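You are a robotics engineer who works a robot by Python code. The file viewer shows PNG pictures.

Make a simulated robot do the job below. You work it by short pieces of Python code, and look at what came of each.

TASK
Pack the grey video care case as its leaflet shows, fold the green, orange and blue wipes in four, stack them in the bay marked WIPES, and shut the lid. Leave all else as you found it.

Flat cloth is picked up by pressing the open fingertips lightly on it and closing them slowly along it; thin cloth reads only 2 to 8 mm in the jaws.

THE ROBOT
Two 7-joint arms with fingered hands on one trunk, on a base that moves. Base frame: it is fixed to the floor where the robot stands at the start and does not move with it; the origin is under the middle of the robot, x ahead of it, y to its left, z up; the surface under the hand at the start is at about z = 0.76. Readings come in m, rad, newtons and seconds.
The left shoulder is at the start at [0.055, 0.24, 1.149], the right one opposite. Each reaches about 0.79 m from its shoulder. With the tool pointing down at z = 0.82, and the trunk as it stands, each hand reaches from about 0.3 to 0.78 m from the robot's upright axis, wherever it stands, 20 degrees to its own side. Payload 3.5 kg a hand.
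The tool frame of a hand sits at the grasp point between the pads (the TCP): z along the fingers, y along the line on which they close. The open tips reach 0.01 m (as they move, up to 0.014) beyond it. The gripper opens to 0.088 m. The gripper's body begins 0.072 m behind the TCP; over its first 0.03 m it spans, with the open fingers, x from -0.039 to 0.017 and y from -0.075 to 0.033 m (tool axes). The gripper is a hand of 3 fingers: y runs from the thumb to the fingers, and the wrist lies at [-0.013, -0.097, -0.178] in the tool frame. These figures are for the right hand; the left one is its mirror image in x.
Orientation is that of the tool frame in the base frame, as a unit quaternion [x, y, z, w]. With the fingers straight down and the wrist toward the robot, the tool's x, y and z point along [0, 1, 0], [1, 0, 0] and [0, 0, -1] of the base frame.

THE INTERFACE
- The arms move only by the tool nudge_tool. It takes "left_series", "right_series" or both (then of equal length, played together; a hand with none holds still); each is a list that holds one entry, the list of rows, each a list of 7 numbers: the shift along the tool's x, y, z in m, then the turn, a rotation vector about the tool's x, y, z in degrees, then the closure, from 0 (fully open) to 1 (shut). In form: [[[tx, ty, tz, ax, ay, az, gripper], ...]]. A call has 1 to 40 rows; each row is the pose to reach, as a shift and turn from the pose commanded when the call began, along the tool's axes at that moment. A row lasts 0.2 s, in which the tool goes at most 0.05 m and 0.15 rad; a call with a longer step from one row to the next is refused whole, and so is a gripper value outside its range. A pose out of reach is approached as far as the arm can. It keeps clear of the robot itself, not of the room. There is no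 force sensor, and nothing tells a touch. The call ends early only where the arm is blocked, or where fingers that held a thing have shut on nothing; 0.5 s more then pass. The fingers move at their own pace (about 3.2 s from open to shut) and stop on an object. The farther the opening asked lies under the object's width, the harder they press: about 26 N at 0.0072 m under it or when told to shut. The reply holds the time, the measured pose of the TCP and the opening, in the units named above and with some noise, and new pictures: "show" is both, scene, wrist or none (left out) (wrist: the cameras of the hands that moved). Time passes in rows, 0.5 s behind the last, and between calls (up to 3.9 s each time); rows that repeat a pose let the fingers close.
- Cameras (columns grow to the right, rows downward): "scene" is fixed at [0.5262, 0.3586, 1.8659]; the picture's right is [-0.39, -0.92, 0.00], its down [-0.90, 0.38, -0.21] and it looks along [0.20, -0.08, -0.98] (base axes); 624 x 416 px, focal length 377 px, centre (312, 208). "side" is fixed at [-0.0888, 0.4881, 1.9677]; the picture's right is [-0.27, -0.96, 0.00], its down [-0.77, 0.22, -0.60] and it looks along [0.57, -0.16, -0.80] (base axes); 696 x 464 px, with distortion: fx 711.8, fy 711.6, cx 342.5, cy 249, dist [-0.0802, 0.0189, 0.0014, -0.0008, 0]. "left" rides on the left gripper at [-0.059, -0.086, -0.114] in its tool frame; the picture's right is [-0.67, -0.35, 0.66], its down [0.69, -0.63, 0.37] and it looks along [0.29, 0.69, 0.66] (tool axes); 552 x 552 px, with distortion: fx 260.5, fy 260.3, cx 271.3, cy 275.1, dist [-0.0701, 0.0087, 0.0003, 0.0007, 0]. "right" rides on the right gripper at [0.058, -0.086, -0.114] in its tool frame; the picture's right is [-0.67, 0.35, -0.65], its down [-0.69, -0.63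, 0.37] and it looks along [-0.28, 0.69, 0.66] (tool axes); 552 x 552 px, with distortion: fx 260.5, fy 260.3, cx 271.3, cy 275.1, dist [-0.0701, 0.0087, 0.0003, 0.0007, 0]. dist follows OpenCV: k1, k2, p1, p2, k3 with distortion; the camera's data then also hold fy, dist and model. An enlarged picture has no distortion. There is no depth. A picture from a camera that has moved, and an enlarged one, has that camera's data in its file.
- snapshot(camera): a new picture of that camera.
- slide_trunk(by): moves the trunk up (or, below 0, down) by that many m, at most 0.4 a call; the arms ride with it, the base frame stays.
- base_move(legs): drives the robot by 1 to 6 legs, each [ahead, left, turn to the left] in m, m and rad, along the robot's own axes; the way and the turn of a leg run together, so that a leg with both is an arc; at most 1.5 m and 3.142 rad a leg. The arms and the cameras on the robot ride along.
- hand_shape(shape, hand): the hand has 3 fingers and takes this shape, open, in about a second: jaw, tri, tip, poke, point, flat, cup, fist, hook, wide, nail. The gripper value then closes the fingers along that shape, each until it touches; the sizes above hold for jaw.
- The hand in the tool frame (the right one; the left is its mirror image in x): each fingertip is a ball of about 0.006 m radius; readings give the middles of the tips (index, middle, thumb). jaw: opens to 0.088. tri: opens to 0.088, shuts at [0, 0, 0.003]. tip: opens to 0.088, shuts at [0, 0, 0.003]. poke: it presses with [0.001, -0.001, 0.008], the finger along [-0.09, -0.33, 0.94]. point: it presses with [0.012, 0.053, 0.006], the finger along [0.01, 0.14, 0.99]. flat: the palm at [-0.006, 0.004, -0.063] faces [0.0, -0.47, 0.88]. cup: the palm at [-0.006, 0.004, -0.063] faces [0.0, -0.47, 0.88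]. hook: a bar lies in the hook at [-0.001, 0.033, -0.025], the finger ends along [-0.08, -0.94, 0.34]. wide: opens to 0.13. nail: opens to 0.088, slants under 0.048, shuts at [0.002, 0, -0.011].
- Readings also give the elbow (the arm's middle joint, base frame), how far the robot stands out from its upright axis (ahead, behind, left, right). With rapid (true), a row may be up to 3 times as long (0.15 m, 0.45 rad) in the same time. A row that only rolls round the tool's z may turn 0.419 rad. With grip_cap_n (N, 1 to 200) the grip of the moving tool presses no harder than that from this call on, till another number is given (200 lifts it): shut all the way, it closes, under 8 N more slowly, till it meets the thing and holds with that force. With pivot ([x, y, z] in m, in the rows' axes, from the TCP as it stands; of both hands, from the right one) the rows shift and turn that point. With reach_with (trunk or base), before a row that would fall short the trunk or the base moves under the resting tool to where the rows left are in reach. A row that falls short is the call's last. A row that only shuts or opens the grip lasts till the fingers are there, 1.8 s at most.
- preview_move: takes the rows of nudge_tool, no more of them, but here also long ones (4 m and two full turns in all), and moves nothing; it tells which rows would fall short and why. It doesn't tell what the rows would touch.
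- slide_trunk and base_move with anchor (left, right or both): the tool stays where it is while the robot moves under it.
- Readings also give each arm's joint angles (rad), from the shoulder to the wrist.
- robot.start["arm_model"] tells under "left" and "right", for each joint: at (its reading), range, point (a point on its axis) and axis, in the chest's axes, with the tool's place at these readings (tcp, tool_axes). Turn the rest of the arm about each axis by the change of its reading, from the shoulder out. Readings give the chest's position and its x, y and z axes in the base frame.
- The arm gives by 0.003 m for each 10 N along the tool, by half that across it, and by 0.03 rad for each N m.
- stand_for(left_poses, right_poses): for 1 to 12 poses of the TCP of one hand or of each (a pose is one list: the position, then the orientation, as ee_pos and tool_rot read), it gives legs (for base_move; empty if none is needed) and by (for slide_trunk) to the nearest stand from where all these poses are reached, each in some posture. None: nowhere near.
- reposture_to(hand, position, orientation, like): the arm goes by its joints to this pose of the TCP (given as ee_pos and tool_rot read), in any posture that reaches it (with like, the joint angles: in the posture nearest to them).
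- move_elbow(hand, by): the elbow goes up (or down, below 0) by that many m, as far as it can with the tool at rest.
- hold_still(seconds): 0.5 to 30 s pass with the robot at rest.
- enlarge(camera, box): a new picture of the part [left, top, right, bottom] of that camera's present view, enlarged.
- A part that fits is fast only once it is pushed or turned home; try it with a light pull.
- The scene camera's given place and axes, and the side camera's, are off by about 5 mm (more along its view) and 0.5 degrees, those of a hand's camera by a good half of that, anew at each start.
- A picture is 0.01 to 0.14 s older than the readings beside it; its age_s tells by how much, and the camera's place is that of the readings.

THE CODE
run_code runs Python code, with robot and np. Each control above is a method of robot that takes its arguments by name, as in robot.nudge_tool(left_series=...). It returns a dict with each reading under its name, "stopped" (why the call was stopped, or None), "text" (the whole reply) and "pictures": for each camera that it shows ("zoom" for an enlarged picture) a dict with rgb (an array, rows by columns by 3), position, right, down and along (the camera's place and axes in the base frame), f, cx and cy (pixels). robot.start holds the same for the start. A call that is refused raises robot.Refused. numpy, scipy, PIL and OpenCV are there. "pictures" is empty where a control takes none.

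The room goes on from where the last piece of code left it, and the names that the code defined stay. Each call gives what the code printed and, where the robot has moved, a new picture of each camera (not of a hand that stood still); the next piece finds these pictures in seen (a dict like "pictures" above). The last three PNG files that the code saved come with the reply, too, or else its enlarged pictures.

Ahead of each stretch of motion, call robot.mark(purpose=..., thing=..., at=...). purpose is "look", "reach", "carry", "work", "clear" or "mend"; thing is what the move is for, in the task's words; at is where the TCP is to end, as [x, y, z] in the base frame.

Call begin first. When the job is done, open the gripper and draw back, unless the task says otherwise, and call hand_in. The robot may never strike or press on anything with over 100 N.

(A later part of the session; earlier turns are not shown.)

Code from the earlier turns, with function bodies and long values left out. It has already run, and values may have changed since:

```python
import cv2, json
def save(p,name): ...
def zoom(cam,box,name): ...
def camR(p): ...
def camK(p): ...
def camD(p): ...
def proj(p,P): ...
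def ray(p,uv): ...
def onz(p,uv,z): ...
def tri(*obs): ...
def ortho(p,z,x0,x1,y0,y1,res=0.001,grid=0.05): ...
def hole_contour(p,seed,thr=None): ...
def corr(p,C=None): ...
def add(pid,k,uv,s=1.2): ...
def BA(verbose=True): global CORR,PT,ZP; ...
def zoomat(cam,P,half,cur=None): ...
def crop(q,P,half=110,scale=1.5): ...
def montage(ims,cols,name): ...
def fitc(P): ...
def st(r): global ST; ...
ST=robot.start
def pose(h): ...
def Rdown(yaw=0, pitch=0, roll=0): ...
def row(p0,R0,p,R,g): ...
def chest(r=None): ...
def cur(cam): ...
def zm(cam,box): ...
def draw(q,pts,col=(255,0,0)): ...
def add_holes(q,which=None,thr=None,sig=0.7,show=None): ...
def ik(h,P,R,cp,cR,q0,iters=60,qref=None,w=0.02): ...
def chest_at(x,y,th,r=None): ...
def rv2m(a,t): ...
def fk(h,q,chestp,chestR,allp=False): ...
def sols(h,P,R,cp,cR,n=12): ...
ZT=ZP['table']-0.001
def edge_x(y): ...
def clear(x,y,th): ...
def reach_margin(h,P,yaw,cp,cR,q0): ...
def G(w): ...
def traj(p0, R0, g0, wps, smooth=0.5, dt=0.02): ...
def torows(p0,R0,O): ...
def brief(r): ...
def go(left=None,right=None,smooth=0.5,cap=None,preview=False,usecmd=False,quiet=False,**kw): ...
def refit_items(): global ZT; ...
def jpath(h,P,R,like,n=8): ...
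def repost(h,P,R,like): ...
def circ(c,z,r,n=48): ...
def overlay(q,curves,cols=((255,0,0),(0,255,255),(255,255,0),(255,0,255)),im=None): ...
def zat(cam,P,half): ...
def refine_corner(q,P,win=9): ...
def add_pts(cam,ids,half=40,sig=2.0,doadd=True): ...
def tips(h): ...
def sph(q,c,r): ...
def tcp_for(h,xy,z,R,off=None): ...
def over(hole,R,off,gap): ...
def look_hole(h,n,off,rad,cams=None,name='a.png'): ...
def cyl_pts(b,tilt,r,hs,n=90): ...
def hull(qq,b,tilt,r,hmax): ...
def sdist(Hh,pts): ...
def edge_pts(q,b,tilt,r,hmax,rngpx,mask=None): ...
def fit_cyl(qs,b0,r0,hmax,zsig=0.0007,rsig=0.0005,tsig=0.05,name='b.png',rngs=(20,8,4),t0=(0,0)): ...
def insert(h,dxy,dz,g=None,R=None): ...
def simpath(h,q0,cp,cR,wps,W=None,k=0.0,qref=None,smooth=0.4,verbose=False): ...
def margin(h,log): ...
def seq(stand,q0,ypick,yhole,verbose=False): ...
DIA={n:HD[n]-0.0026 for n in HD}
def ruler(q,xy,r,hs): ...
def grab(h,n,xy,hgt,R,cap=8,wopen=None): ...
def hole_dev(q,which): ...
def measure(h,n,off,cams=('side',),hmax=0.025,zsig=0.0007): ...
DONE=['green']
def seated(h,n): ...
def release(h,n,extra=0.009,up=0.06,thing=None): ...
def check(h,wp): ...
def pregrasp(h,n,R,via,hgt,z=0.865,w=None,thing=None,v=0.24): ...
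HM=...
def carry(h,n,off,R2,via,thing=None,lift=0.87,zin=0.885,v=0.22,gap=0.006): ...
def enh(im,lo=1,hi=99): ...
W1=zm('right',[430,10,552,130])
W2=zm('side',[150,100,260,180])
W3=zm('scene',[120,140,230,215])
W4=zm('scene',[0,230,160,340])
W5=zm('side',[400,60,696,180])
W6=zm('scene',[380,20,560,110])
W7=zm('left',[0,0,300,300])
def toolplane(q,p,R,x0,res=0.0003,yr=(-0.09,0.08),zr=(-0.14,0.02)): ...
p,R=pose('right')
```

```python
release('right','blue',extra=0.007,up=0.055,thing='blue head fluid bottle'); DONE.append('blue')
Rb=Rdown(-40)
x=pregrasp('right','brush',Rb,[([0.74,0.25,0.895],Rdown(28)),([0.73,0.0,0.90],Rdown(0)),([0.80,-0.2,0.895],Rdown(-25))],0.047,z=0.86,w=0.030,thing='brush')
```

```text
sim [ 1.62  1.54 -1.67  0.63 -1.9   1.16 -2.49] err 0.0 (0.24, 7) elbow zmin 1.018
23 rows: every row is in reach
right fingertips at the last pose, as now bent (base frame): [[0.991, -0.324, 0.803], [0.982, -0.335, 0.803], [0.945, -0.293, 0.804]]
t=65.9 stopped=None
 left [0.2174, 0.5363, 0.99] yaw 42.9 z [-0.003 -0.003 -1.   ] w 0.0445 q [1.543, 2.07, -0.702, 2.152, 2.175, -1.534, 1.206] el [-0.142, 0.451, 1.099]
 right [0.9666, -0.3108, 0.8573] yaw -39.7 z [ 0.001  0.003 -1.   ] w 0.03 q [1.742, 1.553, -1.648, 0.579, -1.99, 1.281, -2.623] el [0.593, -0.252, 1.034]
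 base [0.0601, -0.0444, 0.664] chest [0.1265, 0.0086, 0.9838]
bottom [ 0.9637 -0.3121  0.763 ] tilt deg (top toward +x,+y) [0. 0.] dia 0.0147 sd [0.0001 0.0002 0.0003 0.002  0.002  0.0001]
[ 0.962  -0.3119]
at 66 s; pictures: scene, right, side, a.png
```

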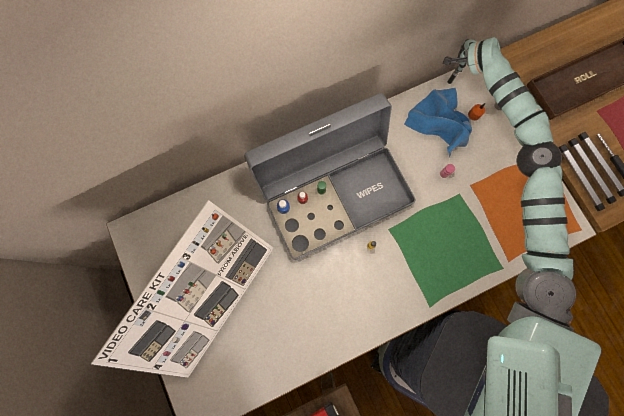

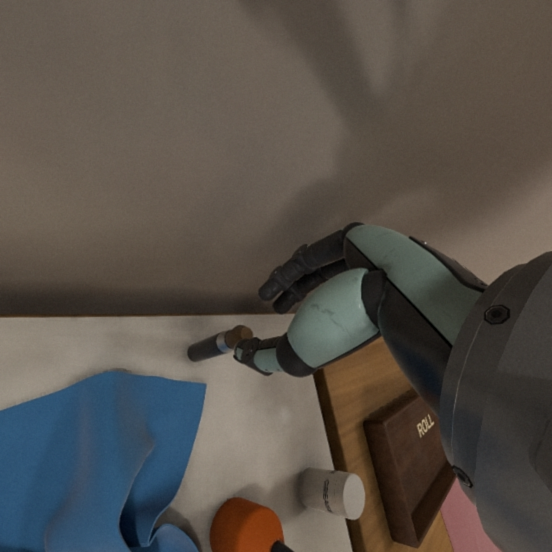

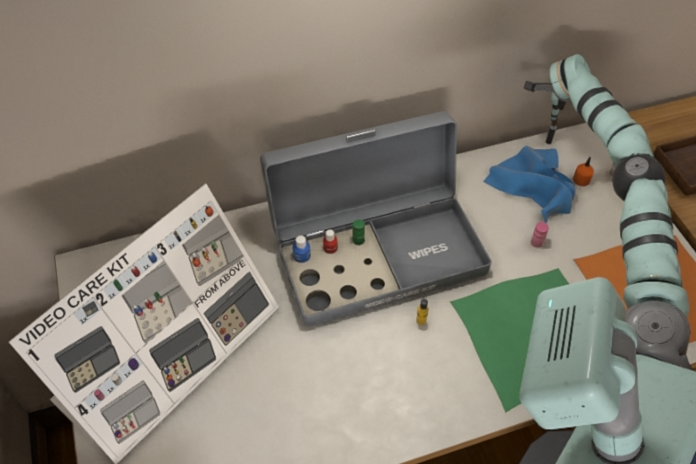

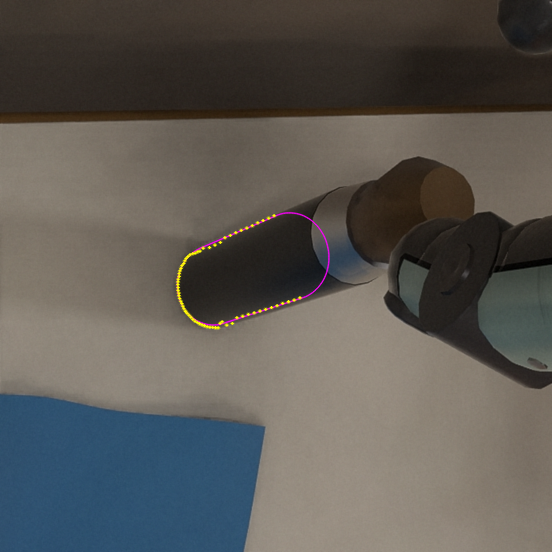

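```python
def grab(h,n,xy,hgt,R,cap=8,wopen=None,off=(-0.001,-0.0015,0),hmax=0.025):
    P=tcp_for(h,xy,ZT+hgt,R,off); p,_=pose(h)
    w=wopen or DIA[n]+0.010
    go(**{h:[([P[0],P[1],max(P[2]+0.01,p[2]-0.012)],R,None,0.04),(P,R,G(w+0.005),0.06),(None,None,G(w),('t',0.2))]},smooth=0.3,cap=cap,quiet=True)
    go(**{h:[(None,None,1.0,('t',0.05))]},smooth=0,cap=cap,usecmd=True)
    print(ST[h+'_fingertips'])
    qz=zat(h,[*xy,0.785],55); x=fit_cyl([qz],np.array([*xy,ZT]),DIA[n]/2,hmax,zsig=0.0003,tsig=0.01,rsig=0.0003,name='a.png')
    p,R=pose(h); off=R.inv().apply(x[:3]-p); print('off',off); return off
OFF=grab('right','brush',x[:2],0.047,Rb,off=(-0.0015,0,0),wopen=0.024)
```

```text
t=69.4 stopped=None
 left [0.2174, 0.5362, 0.99] yaw 42.9 z [-0.003 -0.003 -1.   ] w 0.0445 q [1.543, 2.07, -0.702, 2.152, 2.175, -1.534, 1.206] el [-0.142, 0.451, 1.099]
 right [0.9645, -0.3111, 0.8102] yaw -40.2 z [-0.002  0.004 -1.   ] w 0.0082 q [1.616, 1.552, -1.632, 0.644, -1.939, 1.18, -2.494] el [0.593, -0.258, 1.018]
 base [0.0601, -0.0444, 0.664] chest [0.1264, 0.0086, 0.9839]
[[0.0053, 0.0097, 0.0029], [-0.0101, 0.0108, 0.0039], [0.0017, -0.0111, 0.0031]]
bottom [ 0.9637 -0.312   0.763 ] tilt deg (top toward +x,+y) [-0.2 -0.1] dia 0.015 sd [0.0001 0.0003 0.0003 0.0073 0.0098 0.0001]
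off [-0.0013  0.0001  0.0472]
at 69 s; pictures: scene, right, side, a.png
```

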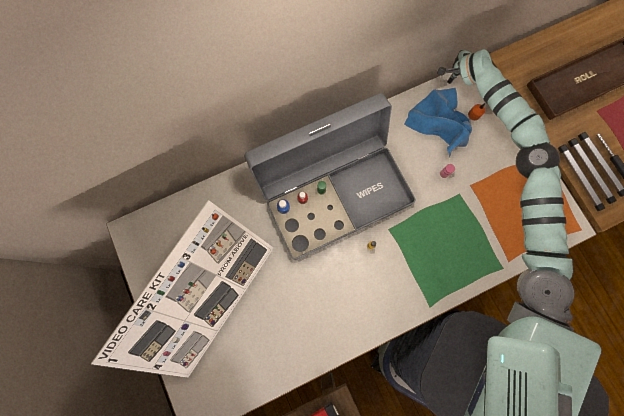

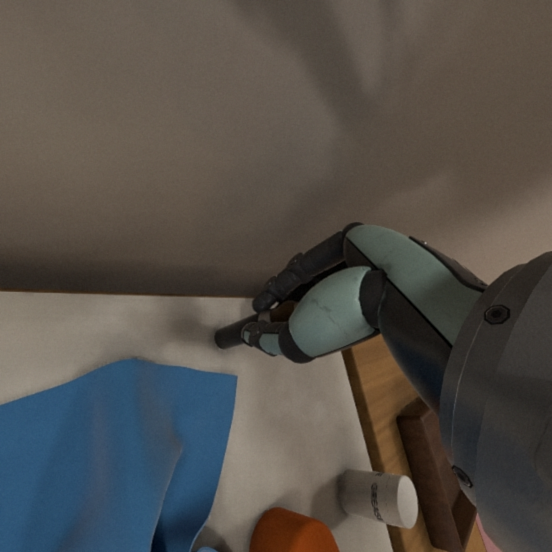

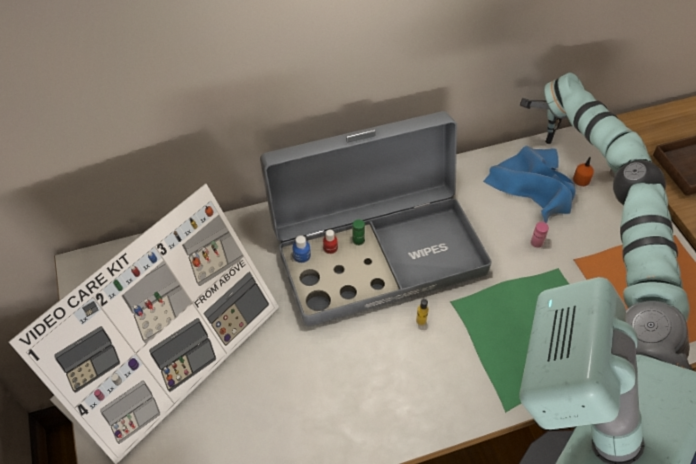

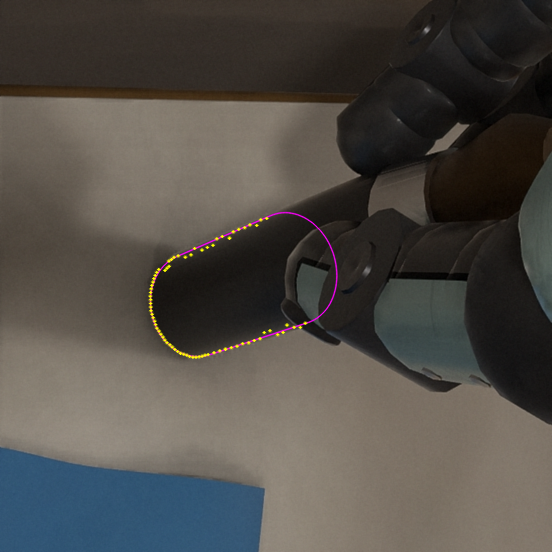

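```python
if carry('right','brush',OFF,Rdown(40),[([0.92,-0.29,0.895],Rdown(-35)),([0.77,-0.16,0.90],Rdown(-15)),([0.71,0.05,0.90],Rdown(18)),([0.718,0.195,0.89],Rdown(38))],thing='brush',lift=0.86,zin=0.875):
    d,x=measure('right','brush',OFF)
```

```text
sim [ 1.92  1.19 -1.46  1.64 -2.26  1.25 -2.5 ] err 0.0 (0.41, 4) elbow zmin 1.021
24 rows: every row is in reach
right fingertips at the last pose, as now bent (base frame): [[0.726, 0.226, 0.808], [0.737, 0.215, 0.807], [0.713, 0.209, 0.808]]
t=75.0 stopped=None
 left [0.2168, 0.5372, 0.9895] yaw 42.9 z [-0.002 -0.005 -1.   ] w 0.0445 q [1.541, 2.07, -0.705, 2.154, 2.171, -1.529, 1.204] el [-0.143, 0.45, 1.1]
 right [0.7215, 0.2156, 0.8406] yaw 40.3 z [ 0.003 -0.003 -1.   ] w 0.0066 q [1.932, 1.206, -1.473, 1.667, -2.258, 1.243, -2.484] el [0.613, -0.143, 1.048]
 base [0.0601, -0.0444, 0.664] chest [0.1257, 0.0095, 0.9848]
bottom [0.7225 0.2124 0.7934] tilt deg (top toward +x,+y) [ 0.2 -0.1] dia 0.0148 sd [0.0005 0.0002 0.0007 0.0198 0.0118 0.0001]
pred [0.7226 0.2145 0.7934] dev [-1.3665  0.2059] 3 HAND corr mm [1.69  2.368] gap 0.0036041831800470714
bottom [0.7244 0.2122 0.7934] tilt deg (top toward +x,+y) [-0.6 -1.4] dia 0.0151 sd [0.0003 0.0002 0.0003 0.019  0.0131 0.0001]
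side corr mm [1.1899 2.4011]
at 75 s; pictures: scene, right, side, a.png
```

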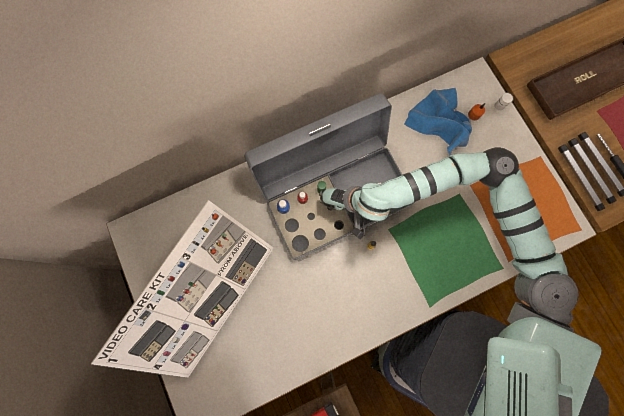

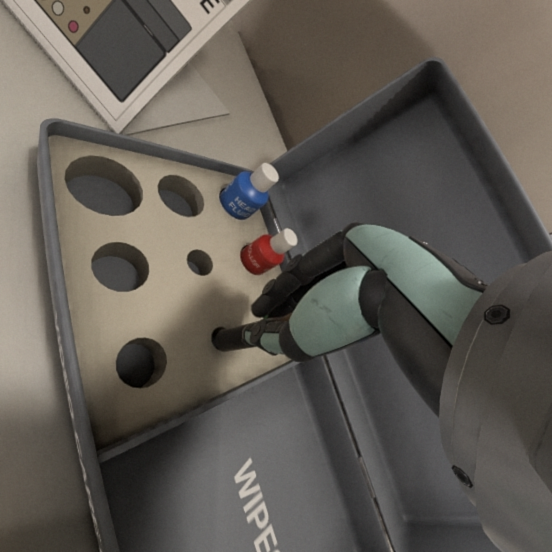

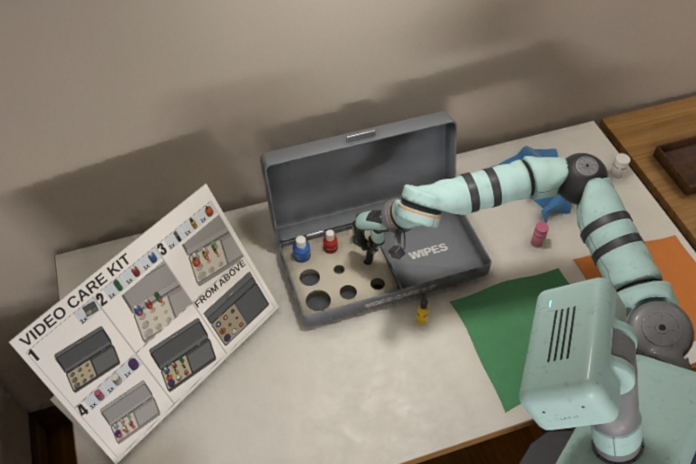

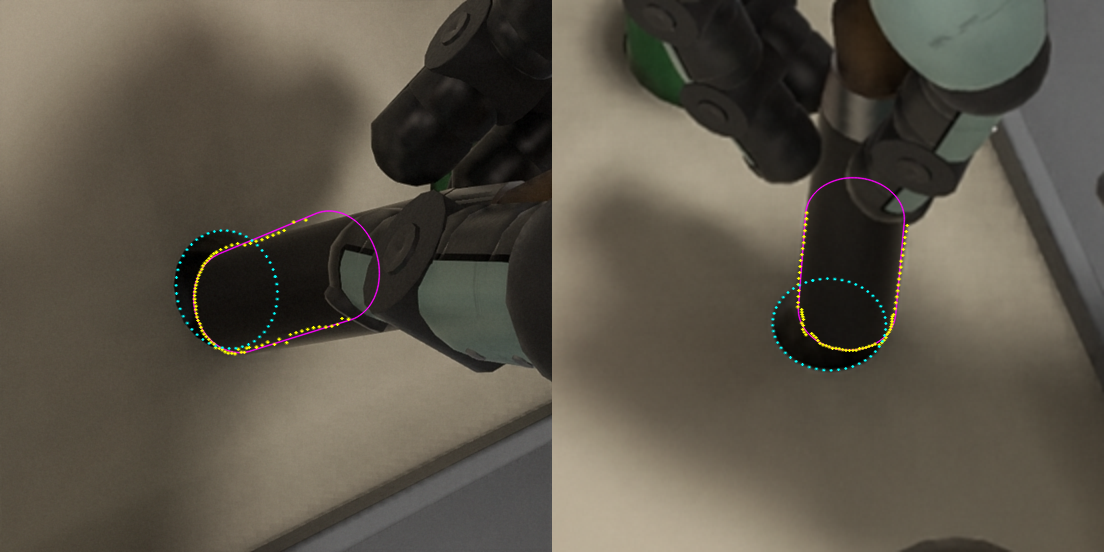

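```python
def insert(h,dxy,dz,R=None):
    p,R0=pose(h); d=np.array([dxy[0],dxy[1],0])
    go(**{h:[(p+d+[0,0,-0.0005],R,None,('t',0.35)),(p+d+[0,0,-0.002],R,None,('t',0.2)),(p+d+[0,0,-0.010],R,None,0.025),(p+d+[0,0,-dz],R,None,0.035)]},smooth=0.2)
insert('right',[0.0015,0.0024],x[2]-0.7677); seated('right','brush')
```

```text
t=76.8 stopped=None
 left [0.2166, 0.5371, 0.9896] yaw 42.9 z [-0.002 -0.005 -1.   ] w 0.0445 q [1.541, 2.07, -0.705, 2.154, 2.171, -1.529, 1.204] el [-0.143, 0.45, 1.1]
 right [0.7234, 0.2183, 0.8157] yaw 40.3 z [ 0.003 -0.003 -1.   ] w 0.0066 q [1.885, 1.183, -1.48, 1.656, -2.293, 1.199, -2.443] el [0.615, -0.139, 1.036]
 base [0.0601, -0.0444, 0.664] chest [0.1256, 0.0094, 0.9848]
[[0.005, 0.0065, 0.0019], [-0.0091, 0.0109, 0.0043], [-0.0005, -0.0106, 0.0031]]
at 77 s; pictures: scene, right, side, a.png
```

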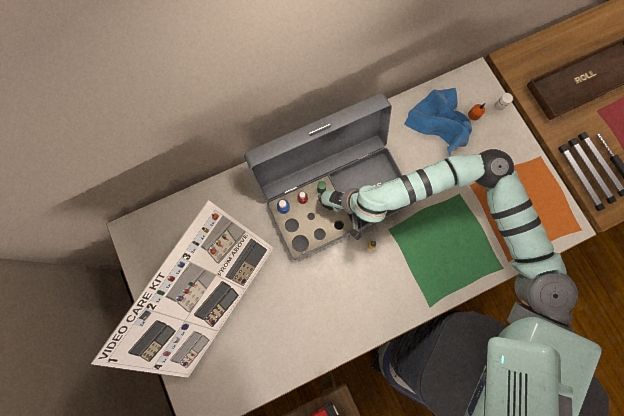

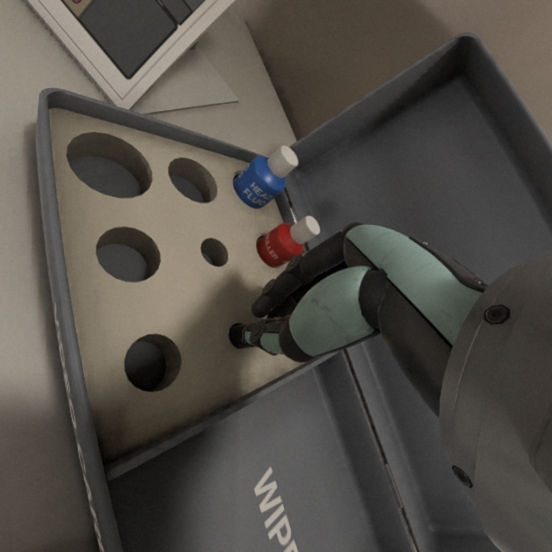

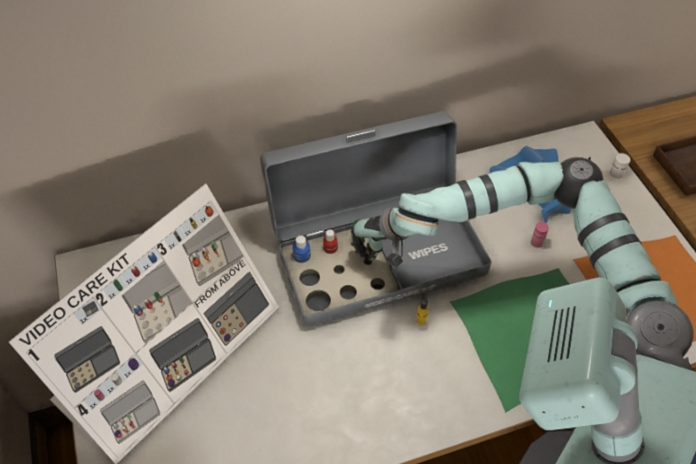

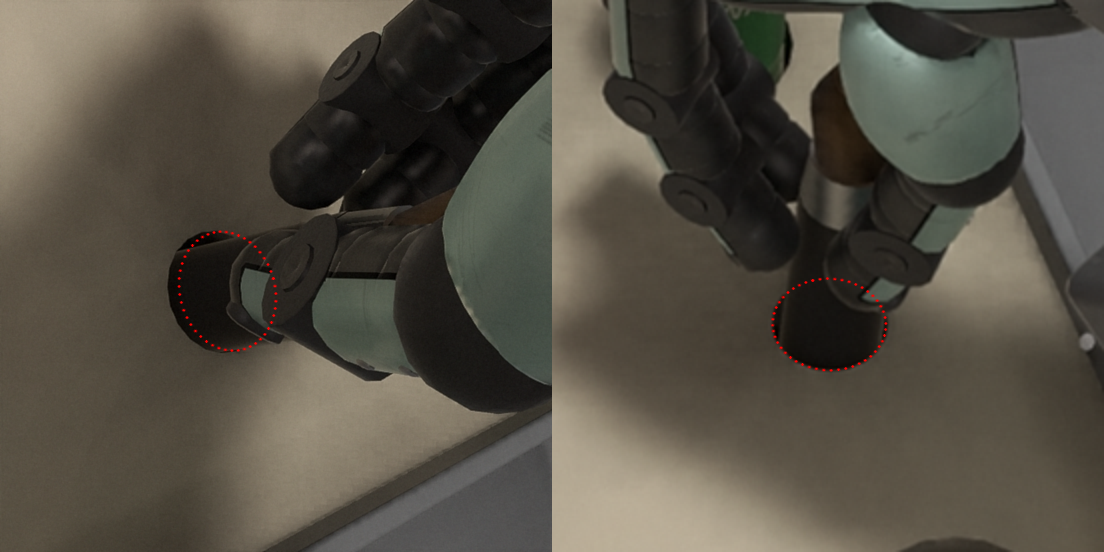

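```python
release('right','brush',extra=0.008,up=0.055,thing='brush'); DONE.append('brush')
Rb=Rdown(35)
x=pregrasp('right','yellow',Rb,[],0.042,z=0.858,w=0.044,thing='yellow oil bottle',v=0.18)
```

```text
sim [ 1.94  1.31 -1.55  2.31 -2.62  1.54 -1.96] err 0.0 (0.2, 4) elbow zmin 1.054
11 rows: every row is in reach
right fingertips at the last pose, as now bent (base frame): [[0.589, 0.164, 0.801], [0.597, 0.152, 0.801], [0.563, 0.14, 0.801]]
t=81.8 stopped=None
 left [0.2168, 0.5371, 0.9896] yaw 42.9 z [-0.002 -0.005 -1.   ] w 0.0445 q [1.541, 2.068, -0.705, 2.152, 2.171, -1.529, 1.204] el [-0.143, 0.451, 1.1]
 right [0.5771, 0.1499, 0.8579] yaw 35.0 z [ 0.004 -0.    -1.   ] w 0.0425 q [2.053, 1.363, -1.48, 2.311, -2.473, 1.607, -2.066] el [0.601, -0.185, 1.079]
 base [0.0601, -0.0444, 0.664] chest [0.1255, 0.0092, 0.9848]
bottom [0.5757 0.1492 0.763 ] tilt deg (top toward +x,+y) [ 0. -0.] dia 0.02 sd [0.0003 0.0001 0.0003 0.002  0.002  0.0001]
[0.5772 0.149 ]
at 82 s; pictures: scene, right, side, a.png
```

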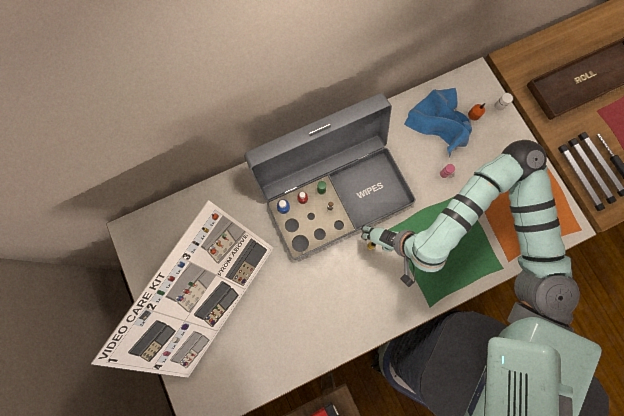

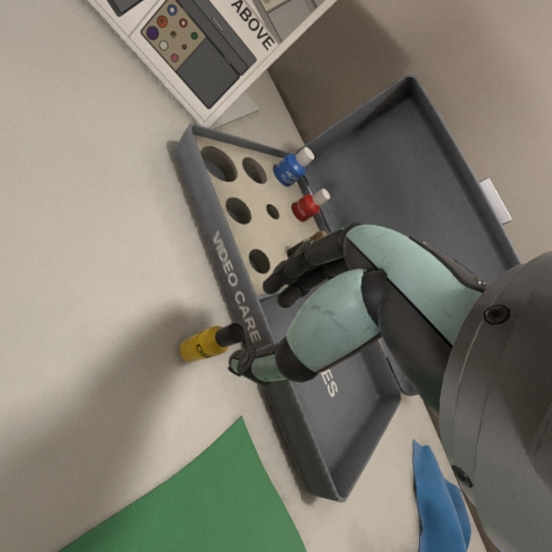

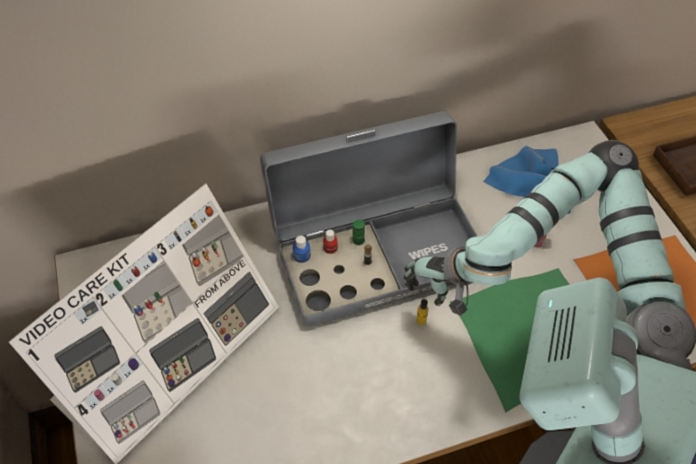

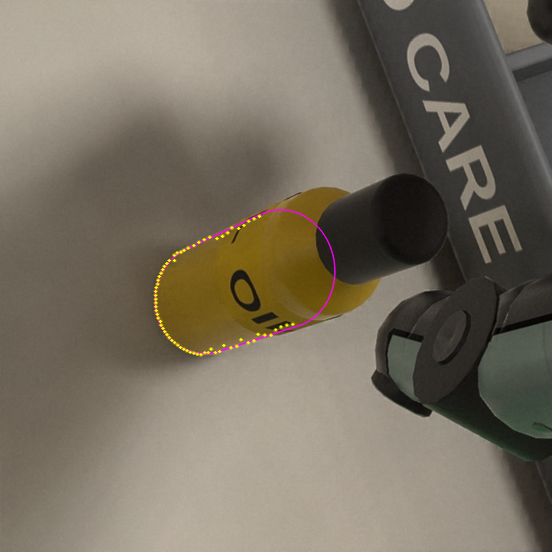

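```python
OFF=grab('right','yellow',x[:2],0.042,Rb,off=(-0.0015,-0.0005,0))
save(zat('right',[*x[:2],0.785],55),'b.png')
if 0.008<ST['right_grip_width']<0.022 and abs(OFF[:2]).max()<0.005:
  if carry('right','yellow',OFF,Rdown(42),[([0.63,0.215,0.885],Rdown(38)),([0.705,0.272,0.885],Rdown(42))],thing='yellow oil bottle',lift=0.865,zin=0.87,v=0.18):
    d,x=measure('right','yellow',OFF)
```

```text
t=85.7 stopped=None
 left [0.2167, 0.5371, 0.9896] yaw 42.9 z [-0.002 -0.005 -1.   ] w 0.0445 q [1.541, 2.068, -0.705, 2.152, 2.169, -1.529, 1.204] el [-0.143, 0.451, 1.1]
 right [0.5755, 0.1514, 0.8049] yaw 34.9 z [-0.005  0.003 -1.   ] w 0.014 q [1.932, 1.316, -1.532, 2.321, -2.618, 1.555, -1.958] el [0.609, -0.175, 1.053]
 base [0.0601, -0.0444, 0.664] chest [0.1253, 0.0092, 0.9849]
[[0.0047, 0.0107, 0.0027], [-0.0102, 0.012, 0.0032], [0.0001, -0.0146, 0.0034]]
bottom [0.5752 0.1484 0.763 ] tilt deg (top toward +x,+y) [ 0.  -0.1] dia 0.0203 sd [0.0003 0.0001 0.0003 0.0099 0.0078 0.0001]
off [-0.0025 -0.0018  0.0419]
sim [ 1.93  0.98 -1.45  1.41 -2.24  1.24 -2.56] err 0.0 (0.19, 4) elbow zmin 1.034
15 rows: every row is in reach
right fingertips at the last pose, as now bent (base frame): [[0.726, 0.291, 0.804], [0.737, 0.281, 0.804], [0.71, 0.27, 0.804]]
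t=89.0 stopped=None
 left [0.2166, 0.5373, 0.9895] yaw 42.9 z [-0.002 -0.005 -1.   ] w 0.0445 q [1.541, 2.072, -0.705, 2.154, 2.171, -1.529, 1.204] el [-0.1429, 0.45, 1.1]
 right [0.721, 0.2799, 0.8373] yaw 41.8 z [ 0.001  0.002 -1.   ] w 0.0129 q [1.936, 0.998, -1.445, 1.438, -2.251, 1.246, -2.546] el [0.61, -0.081, 1.036]
 base [0.0601, -0.0444, 0.664] chest [0.1257, 0.0097, 0.9848]
bottom [0.7202 0.2782 0.7955] tilt deg (top toward +x,+y) [ 0.4 -0.4] dia 0.0204 sd [0.0005 0.0001 0.0007 0.0194 0.0115 0.0001]
pred [0.7213 0.2769 0.7954] dev [-1.5087  0.4368] 4 HAND corr mm [ 1.1071 -1.3398] gap 0.005827222142152477
bottom [0.7217 0.2779 0.7956] tilt deg (top toward +x,+y) [0.2 0.1] dia 0.0203 sd [0.0003 0.0001 0.0003 0.0192 0.0103 0.0001]
side corr mm [ 1.1143 -1.4704]
at 89 s; pictures: scene, right, side, b.png, a.png
```

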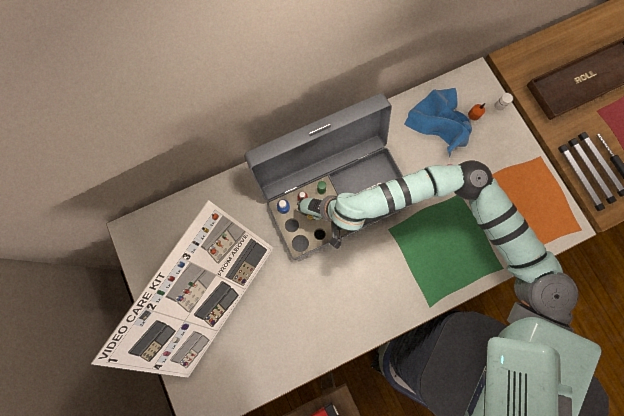

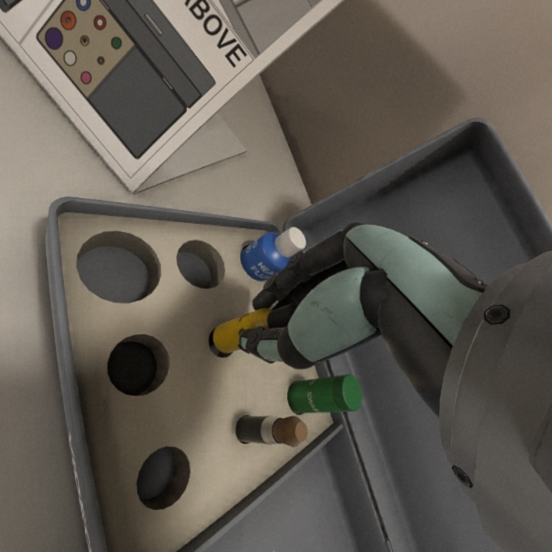

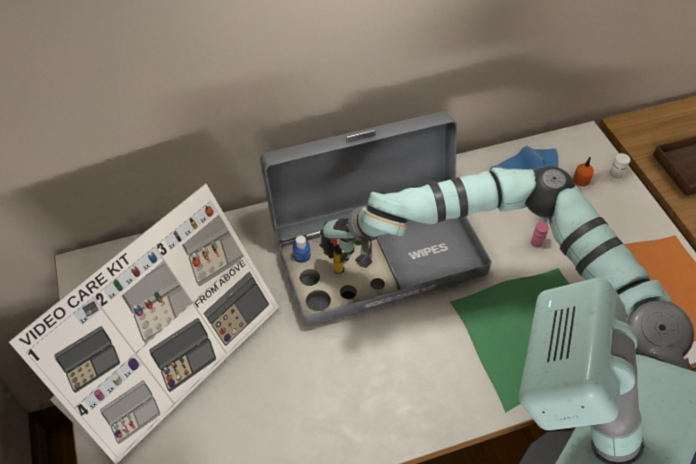

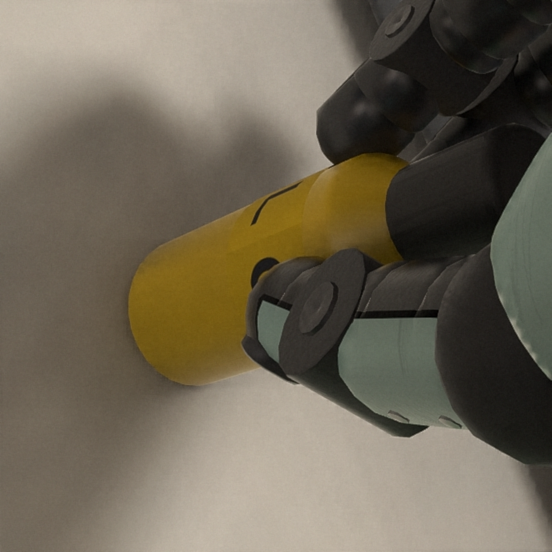

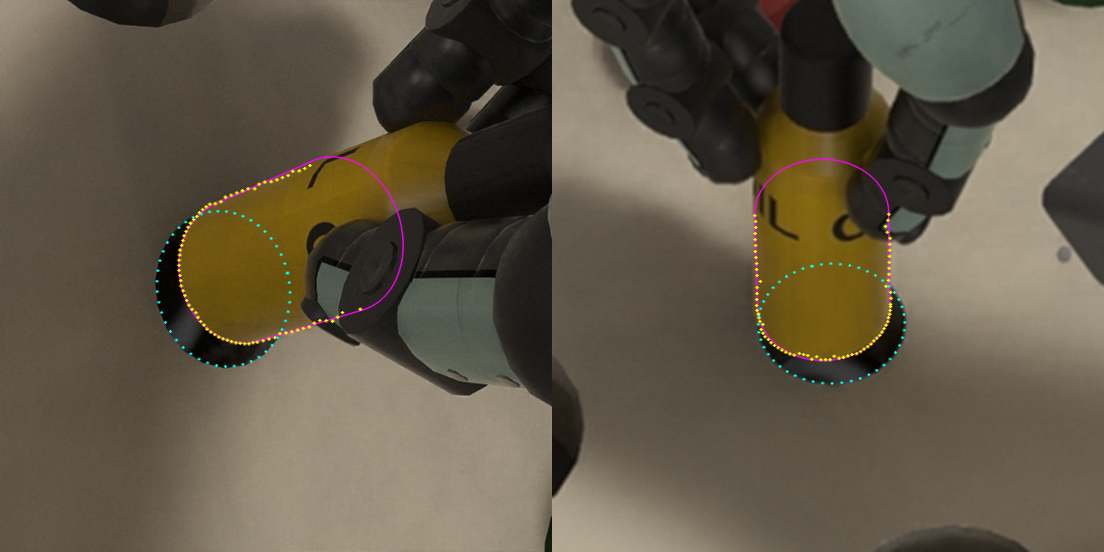

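```python
insert('right',[0.0011,-0.0014],x[2]-0.7677); seated('right','yellow')
```

```text
t=90.9 stopped=None
 left [0.2166, 0.5373, 0.9896] yaw 42.9 z [-0.002 -0.005 -1.   ] w 0.0445 q [1.541, 2.072, -0.705, 2.154, 2.171, -1.529, 1.204] el [-0.1429, 0.45, 1.1]
 right [0.7219, 0.2791, 0.81] yaw 41.8 z [ 0.001  0.002 -1.   ] w 0.0129 q [1.887, 0.986, -1.452, 1.442, -2.283, 1.199, -2.503] el [0.611, -0.081, 1.022]
 base [0.0601, -0.0444, 0.664] chest [0.1257, 0.0097, 0.9848]
[[0.0058, 0.0099, 0.003], [-0.0093, 0.0119, 0.0046], [0.0007, -0.0147, 0.0021]]
at 91 s; pictures: scene, right, side, a.png
```

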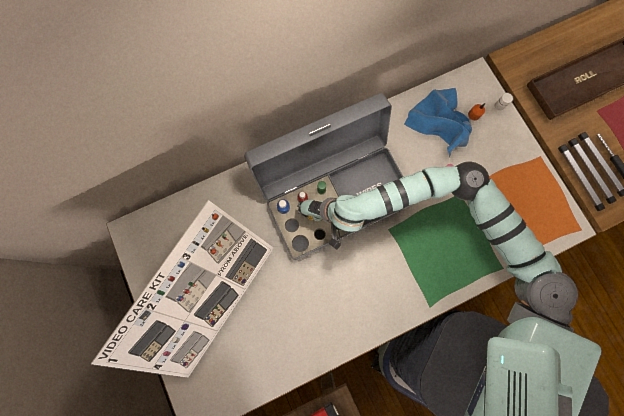

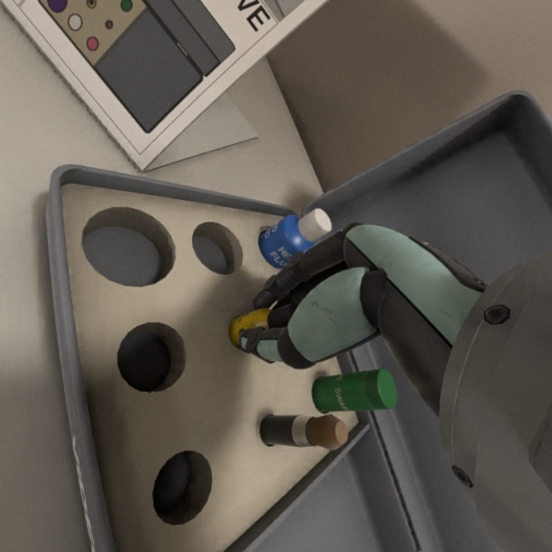

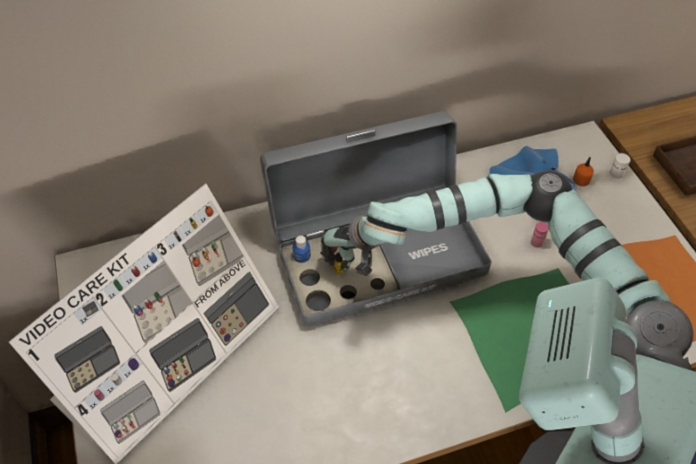

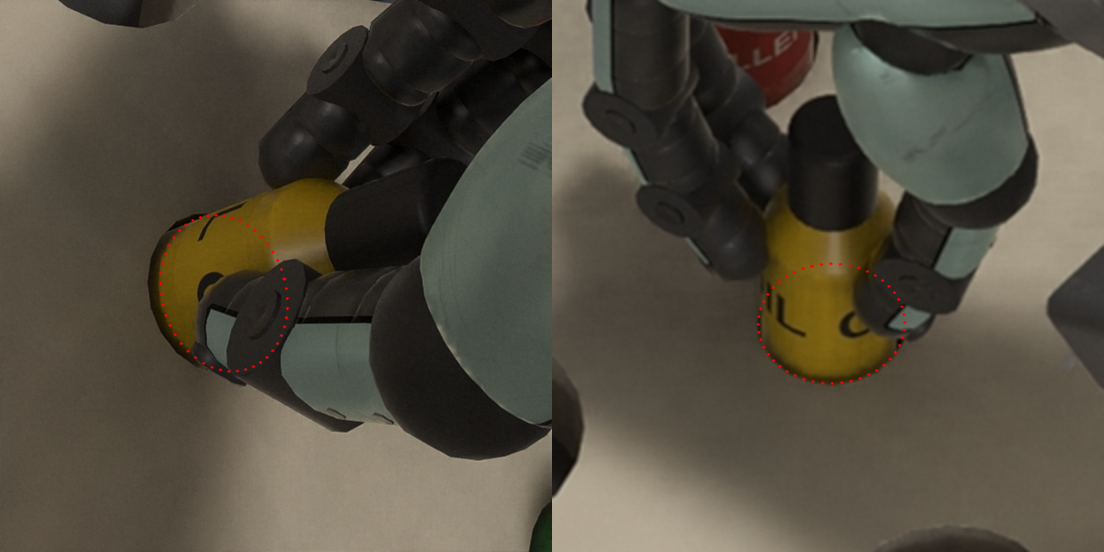

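```python
HDEV=np.array([-0.0014,0.0005,0])
release('right','yellow',extra=0.008,up=0.058,thing='yellow oil bottle'); DONE.append('yellow')
Rb=Rdown(-22)
x=pregrasp('right','orange',Rb,[([0.715,0.2,0.89],Rdown(34)),([0.73,-0.04,0.895],Rdown(2))],0.033,z=0.862,w=0.060,thing='orange blower')
```

```text
sim [ 1.94  2.17 -1.98  1.6  -2.16  0.98 -2.3 ] err 0.0 (0.34, 2) elbow zmin 1.054
21 rows: every row is in reach
right fingertips at the last pose, as now bent (base frame): [[0.852, -0.332, 0.793], [0.846, -0.345, 0.793], [0.812, -0.322, 0.794]]
t=98.7 stopped=None
 left [0.2173, 0.5363, 0.99] yaw 42.9 z [-0.003 -0.003 -1.   ] w 0.0445 q [1.539, 2.065, -0.707, 2.152, 2.166, -1.529, 1.206] el [-0.142, 0.451, 1.1]
 right [0.831, -0.3293, 0.8632] yaw -22.0 z [ 0.  0. -1.] w 0.0624 q [1.967, 2.217, -1.78, 1.585, -2.169, 1.225, -2.524] el [0.46, -0.393, 1.065]
 base [0.0601, -0.0444, 0.664] chest [0.1252, 0.0077, 0.9855]
bottom [ 0.8296 -0.3312  0.763 ] tilt deg (top toward +x,+y) [-0. -0.] dia 0.0395 sd [0.0002 0.0002 0.0003 0.002  0.002  0.0001]
[ 0.8284 -0.3301]
at 99 s; pictures: scene, right, side, a.png
```

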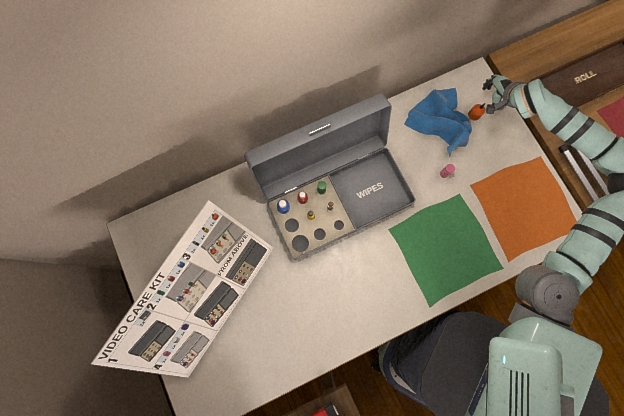

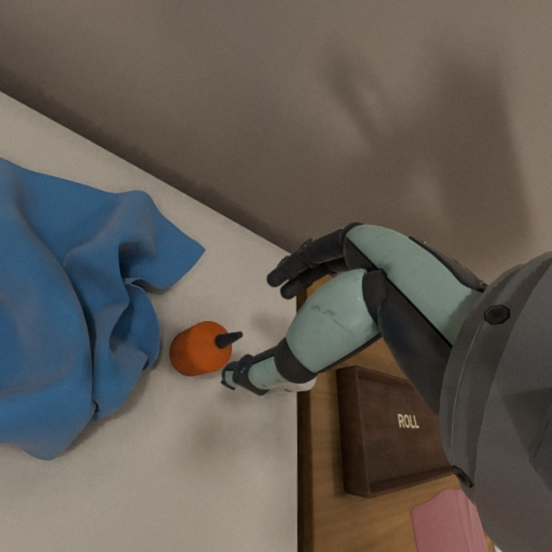

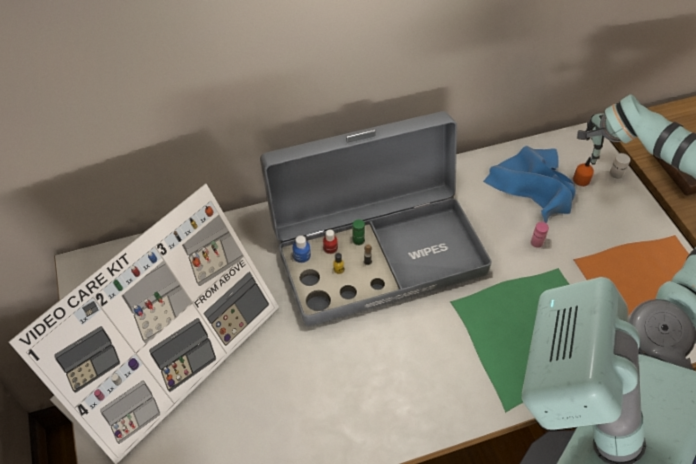

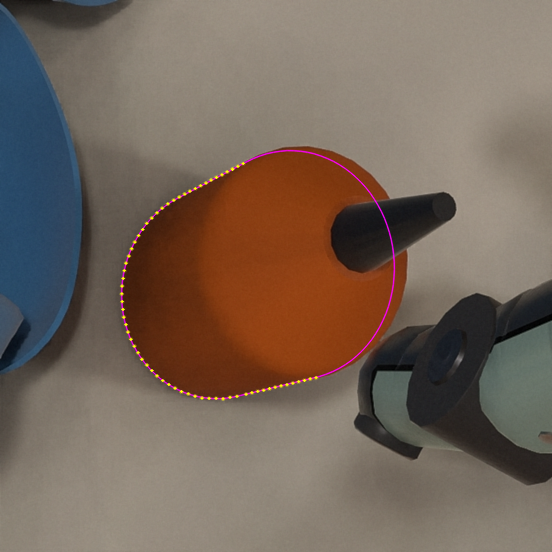

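```python
OFF=grab('right','orange',x[:2],0.033,Rb,off=(-0.0015,-0.0012,0),hmax=0.02)
save(zat('right',[*x[:2],0.785],65),'b.png')
if 0.027<ST['right_grip_width']<0.041 and abs(OFF[:2]).max()<0.005:
  if carry('right','orange',OFF,Rdown(38),[([0.79,-0.26,0.895],Rdown(-16)),([0.70,0.02,0.90],Rdown(14)),([0.695,0.29,0.895],Rdown(36))],thing='orange blower',lift=0.865,zin=0.875):
    d,x=measure('right','orange',OFF,hmax=0.02)
```

```text
t=102.4 stopped=None
 left [0.2173, 0.5363, 0.99] yaw 42.9 z [-0.003 -0.003 -1.   ] w 0.0445 q [1.541, 2.066, -0.703, 2.15, 2.171, -1.534, 1.206] el [-0.142, 0.451, 1.099]
 right [0.8311, -0.3305, 0.7962] yaw -22.0 z [ 0.003 -0.001 -1.   ] w 0.0304 q [1.948, 2.175, -1.976, 1.599, -2.164, 0.993, -2.311] el [0.47, -0.388, 1.06]
 base [0.0601, -0.0444, 0.664] chest [0.1258, 0.0081, 0.9841]
[[0.0052, 0.0199, 0.0032], [-0.0088, 0.0209, 0.0034], [-0.0004, -0.024, 0.0029]]
bottom [ 0.8304 -0.3316  0.763 ] tilt deg (top toward +x,+y) [ 0.  -0.1] dia 0.0385 sd [0.0002 0.0003 0.0003 0.0093 0.0093 0.0001]
off [-0.0013 -0.0003  0.0332]
sim [ 1.95  0.74 -1.44  1.13 -2.28  1.28 -2.56] err 0.0 (0.31, 2) elbow zmin 1.02
28 rows: every row is in reach
right fingertips at the last pose, as now bent (base frame): [[0.729, 0.356, 0.795], [0.738, 0.345, 0.795], [0.698, 0.325, 0.796]]
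t=108.9 stopped=None
 left [0.2166, 0.5374, 0.9895] yaw 42.9 z [-0.002 -0.005 -1.   ] w 0.0445 q [1.541, 2.072, -0.705, 2.154, 2.173, -1.529, 1.204] el [-0.143, 0.45, 1.1]
 right [0.7166, 0.3395, 0.8282] yaw 38.0 z [-0.004 -0.    -1.   ] w 0.03 q [1.96, 0.77, -1.454, 1.171, -2.271, 1.274, -2.534] el [0.591, -0.016, 1.025]
 base [0.0601, -0.0444, 0.664] chest [0.1258, 0.01, 0.9846]
bottom [0.7171 0.3383 0.7948] tilt deg (top toward +x,+y) [ 0.3 -0.3] dia 0.0387 sd [0.0005 0.0002 0.0007 0.0191 0.0168 0.0001]
pred [0.717  0.3383 0.795 ] dev [-1.7167  0.9376] 2 HAND corr mm [1.1646 0.8933] gap 0.005057269818457666
bottom [0.7183 0.3373 0.7948] tilt deg (top toward +x,+y) [0.  0.3] dia 0.0383 sd [0.0004 0.0002 0.0003 0.0191 0.015  0.0001]
side corr mm [1.7551 0.9695]
at 109 s; pictures: scene, right, side, b.png, a.png
```

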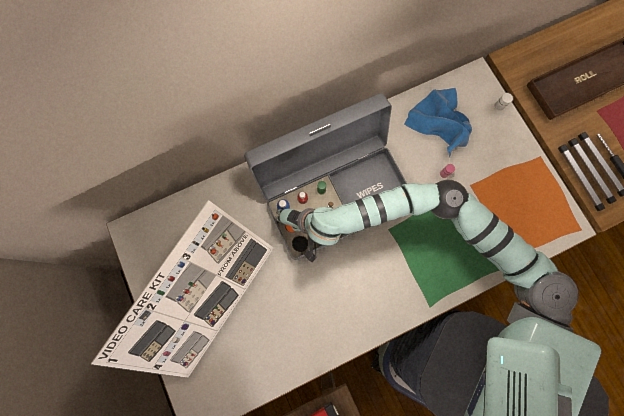

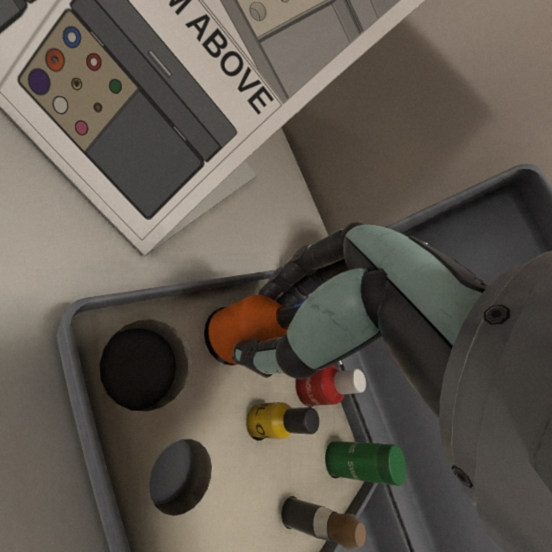

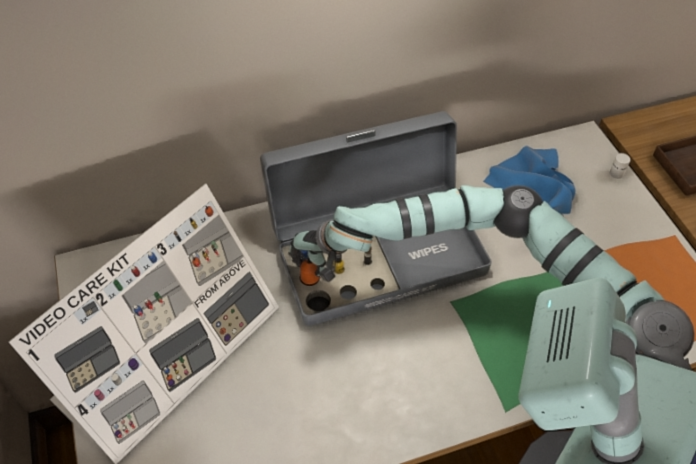

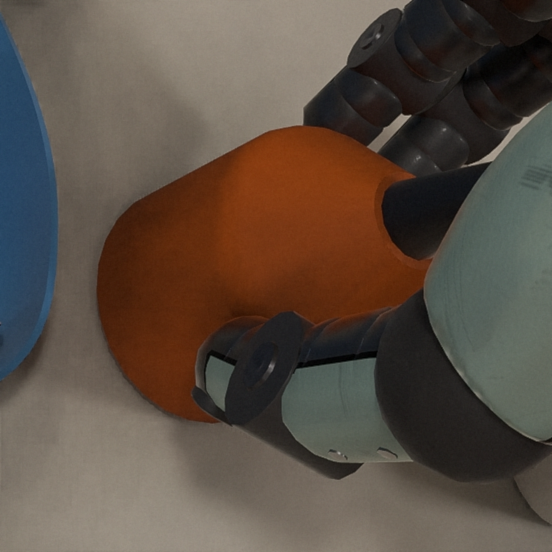

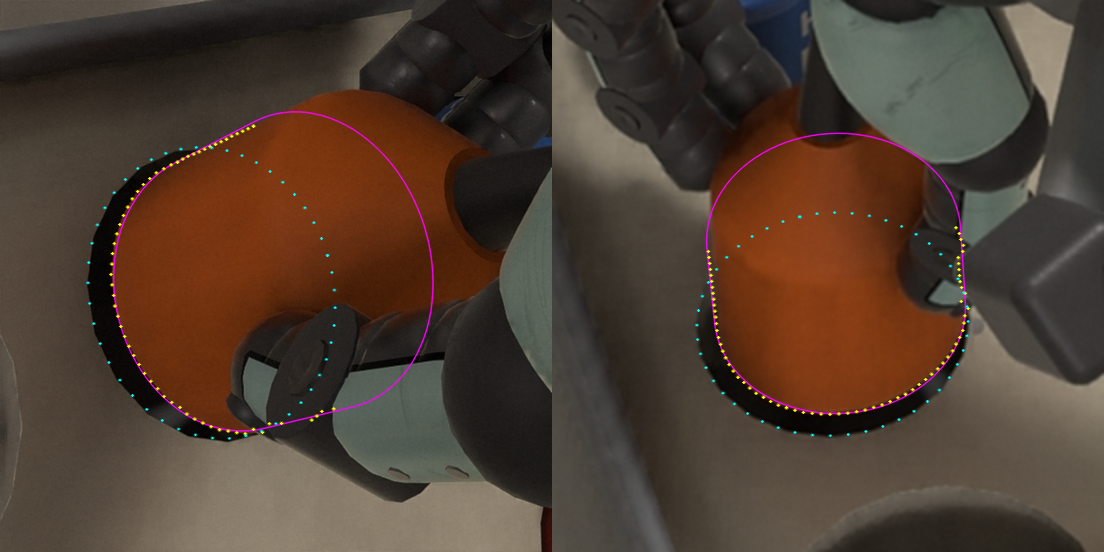

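```python
insert('right',[0.0014,0.0009],x[2]-0.7690); seated('right','orange')
```

```text
t=110.7 stopped=None
 left [0.2166, 0.5375, 0.9894] yaw 42.9 z [-0.002 -0.005 -1.   ] w 0.0445 q [1.543, 2.072, -0.705, 2.154, 2.173, -1.529, 1.204] el [-0.143, 0.45, 1.1]
 right [0.7181, 0.3397, 0.8021] yaw 38.2 z [-0.001 -0.002 -1.   ] w 0.03 q [1.918, 0.756, -1.463, 1.166, -2.293, 1.229, -2.498] el [0.592, -0.014, 1.012]
 base [0.0601, -0.0444, 0.664] chest [0.1258, 0.0101, 0.9846]
[[0.004, 0.0187, 0.0026], [-0.0091, 0.0202, 0.003], [-0.0004, -0.024, 0.0029]]
at 111 s; pictures: scene, right, side, a.png
```

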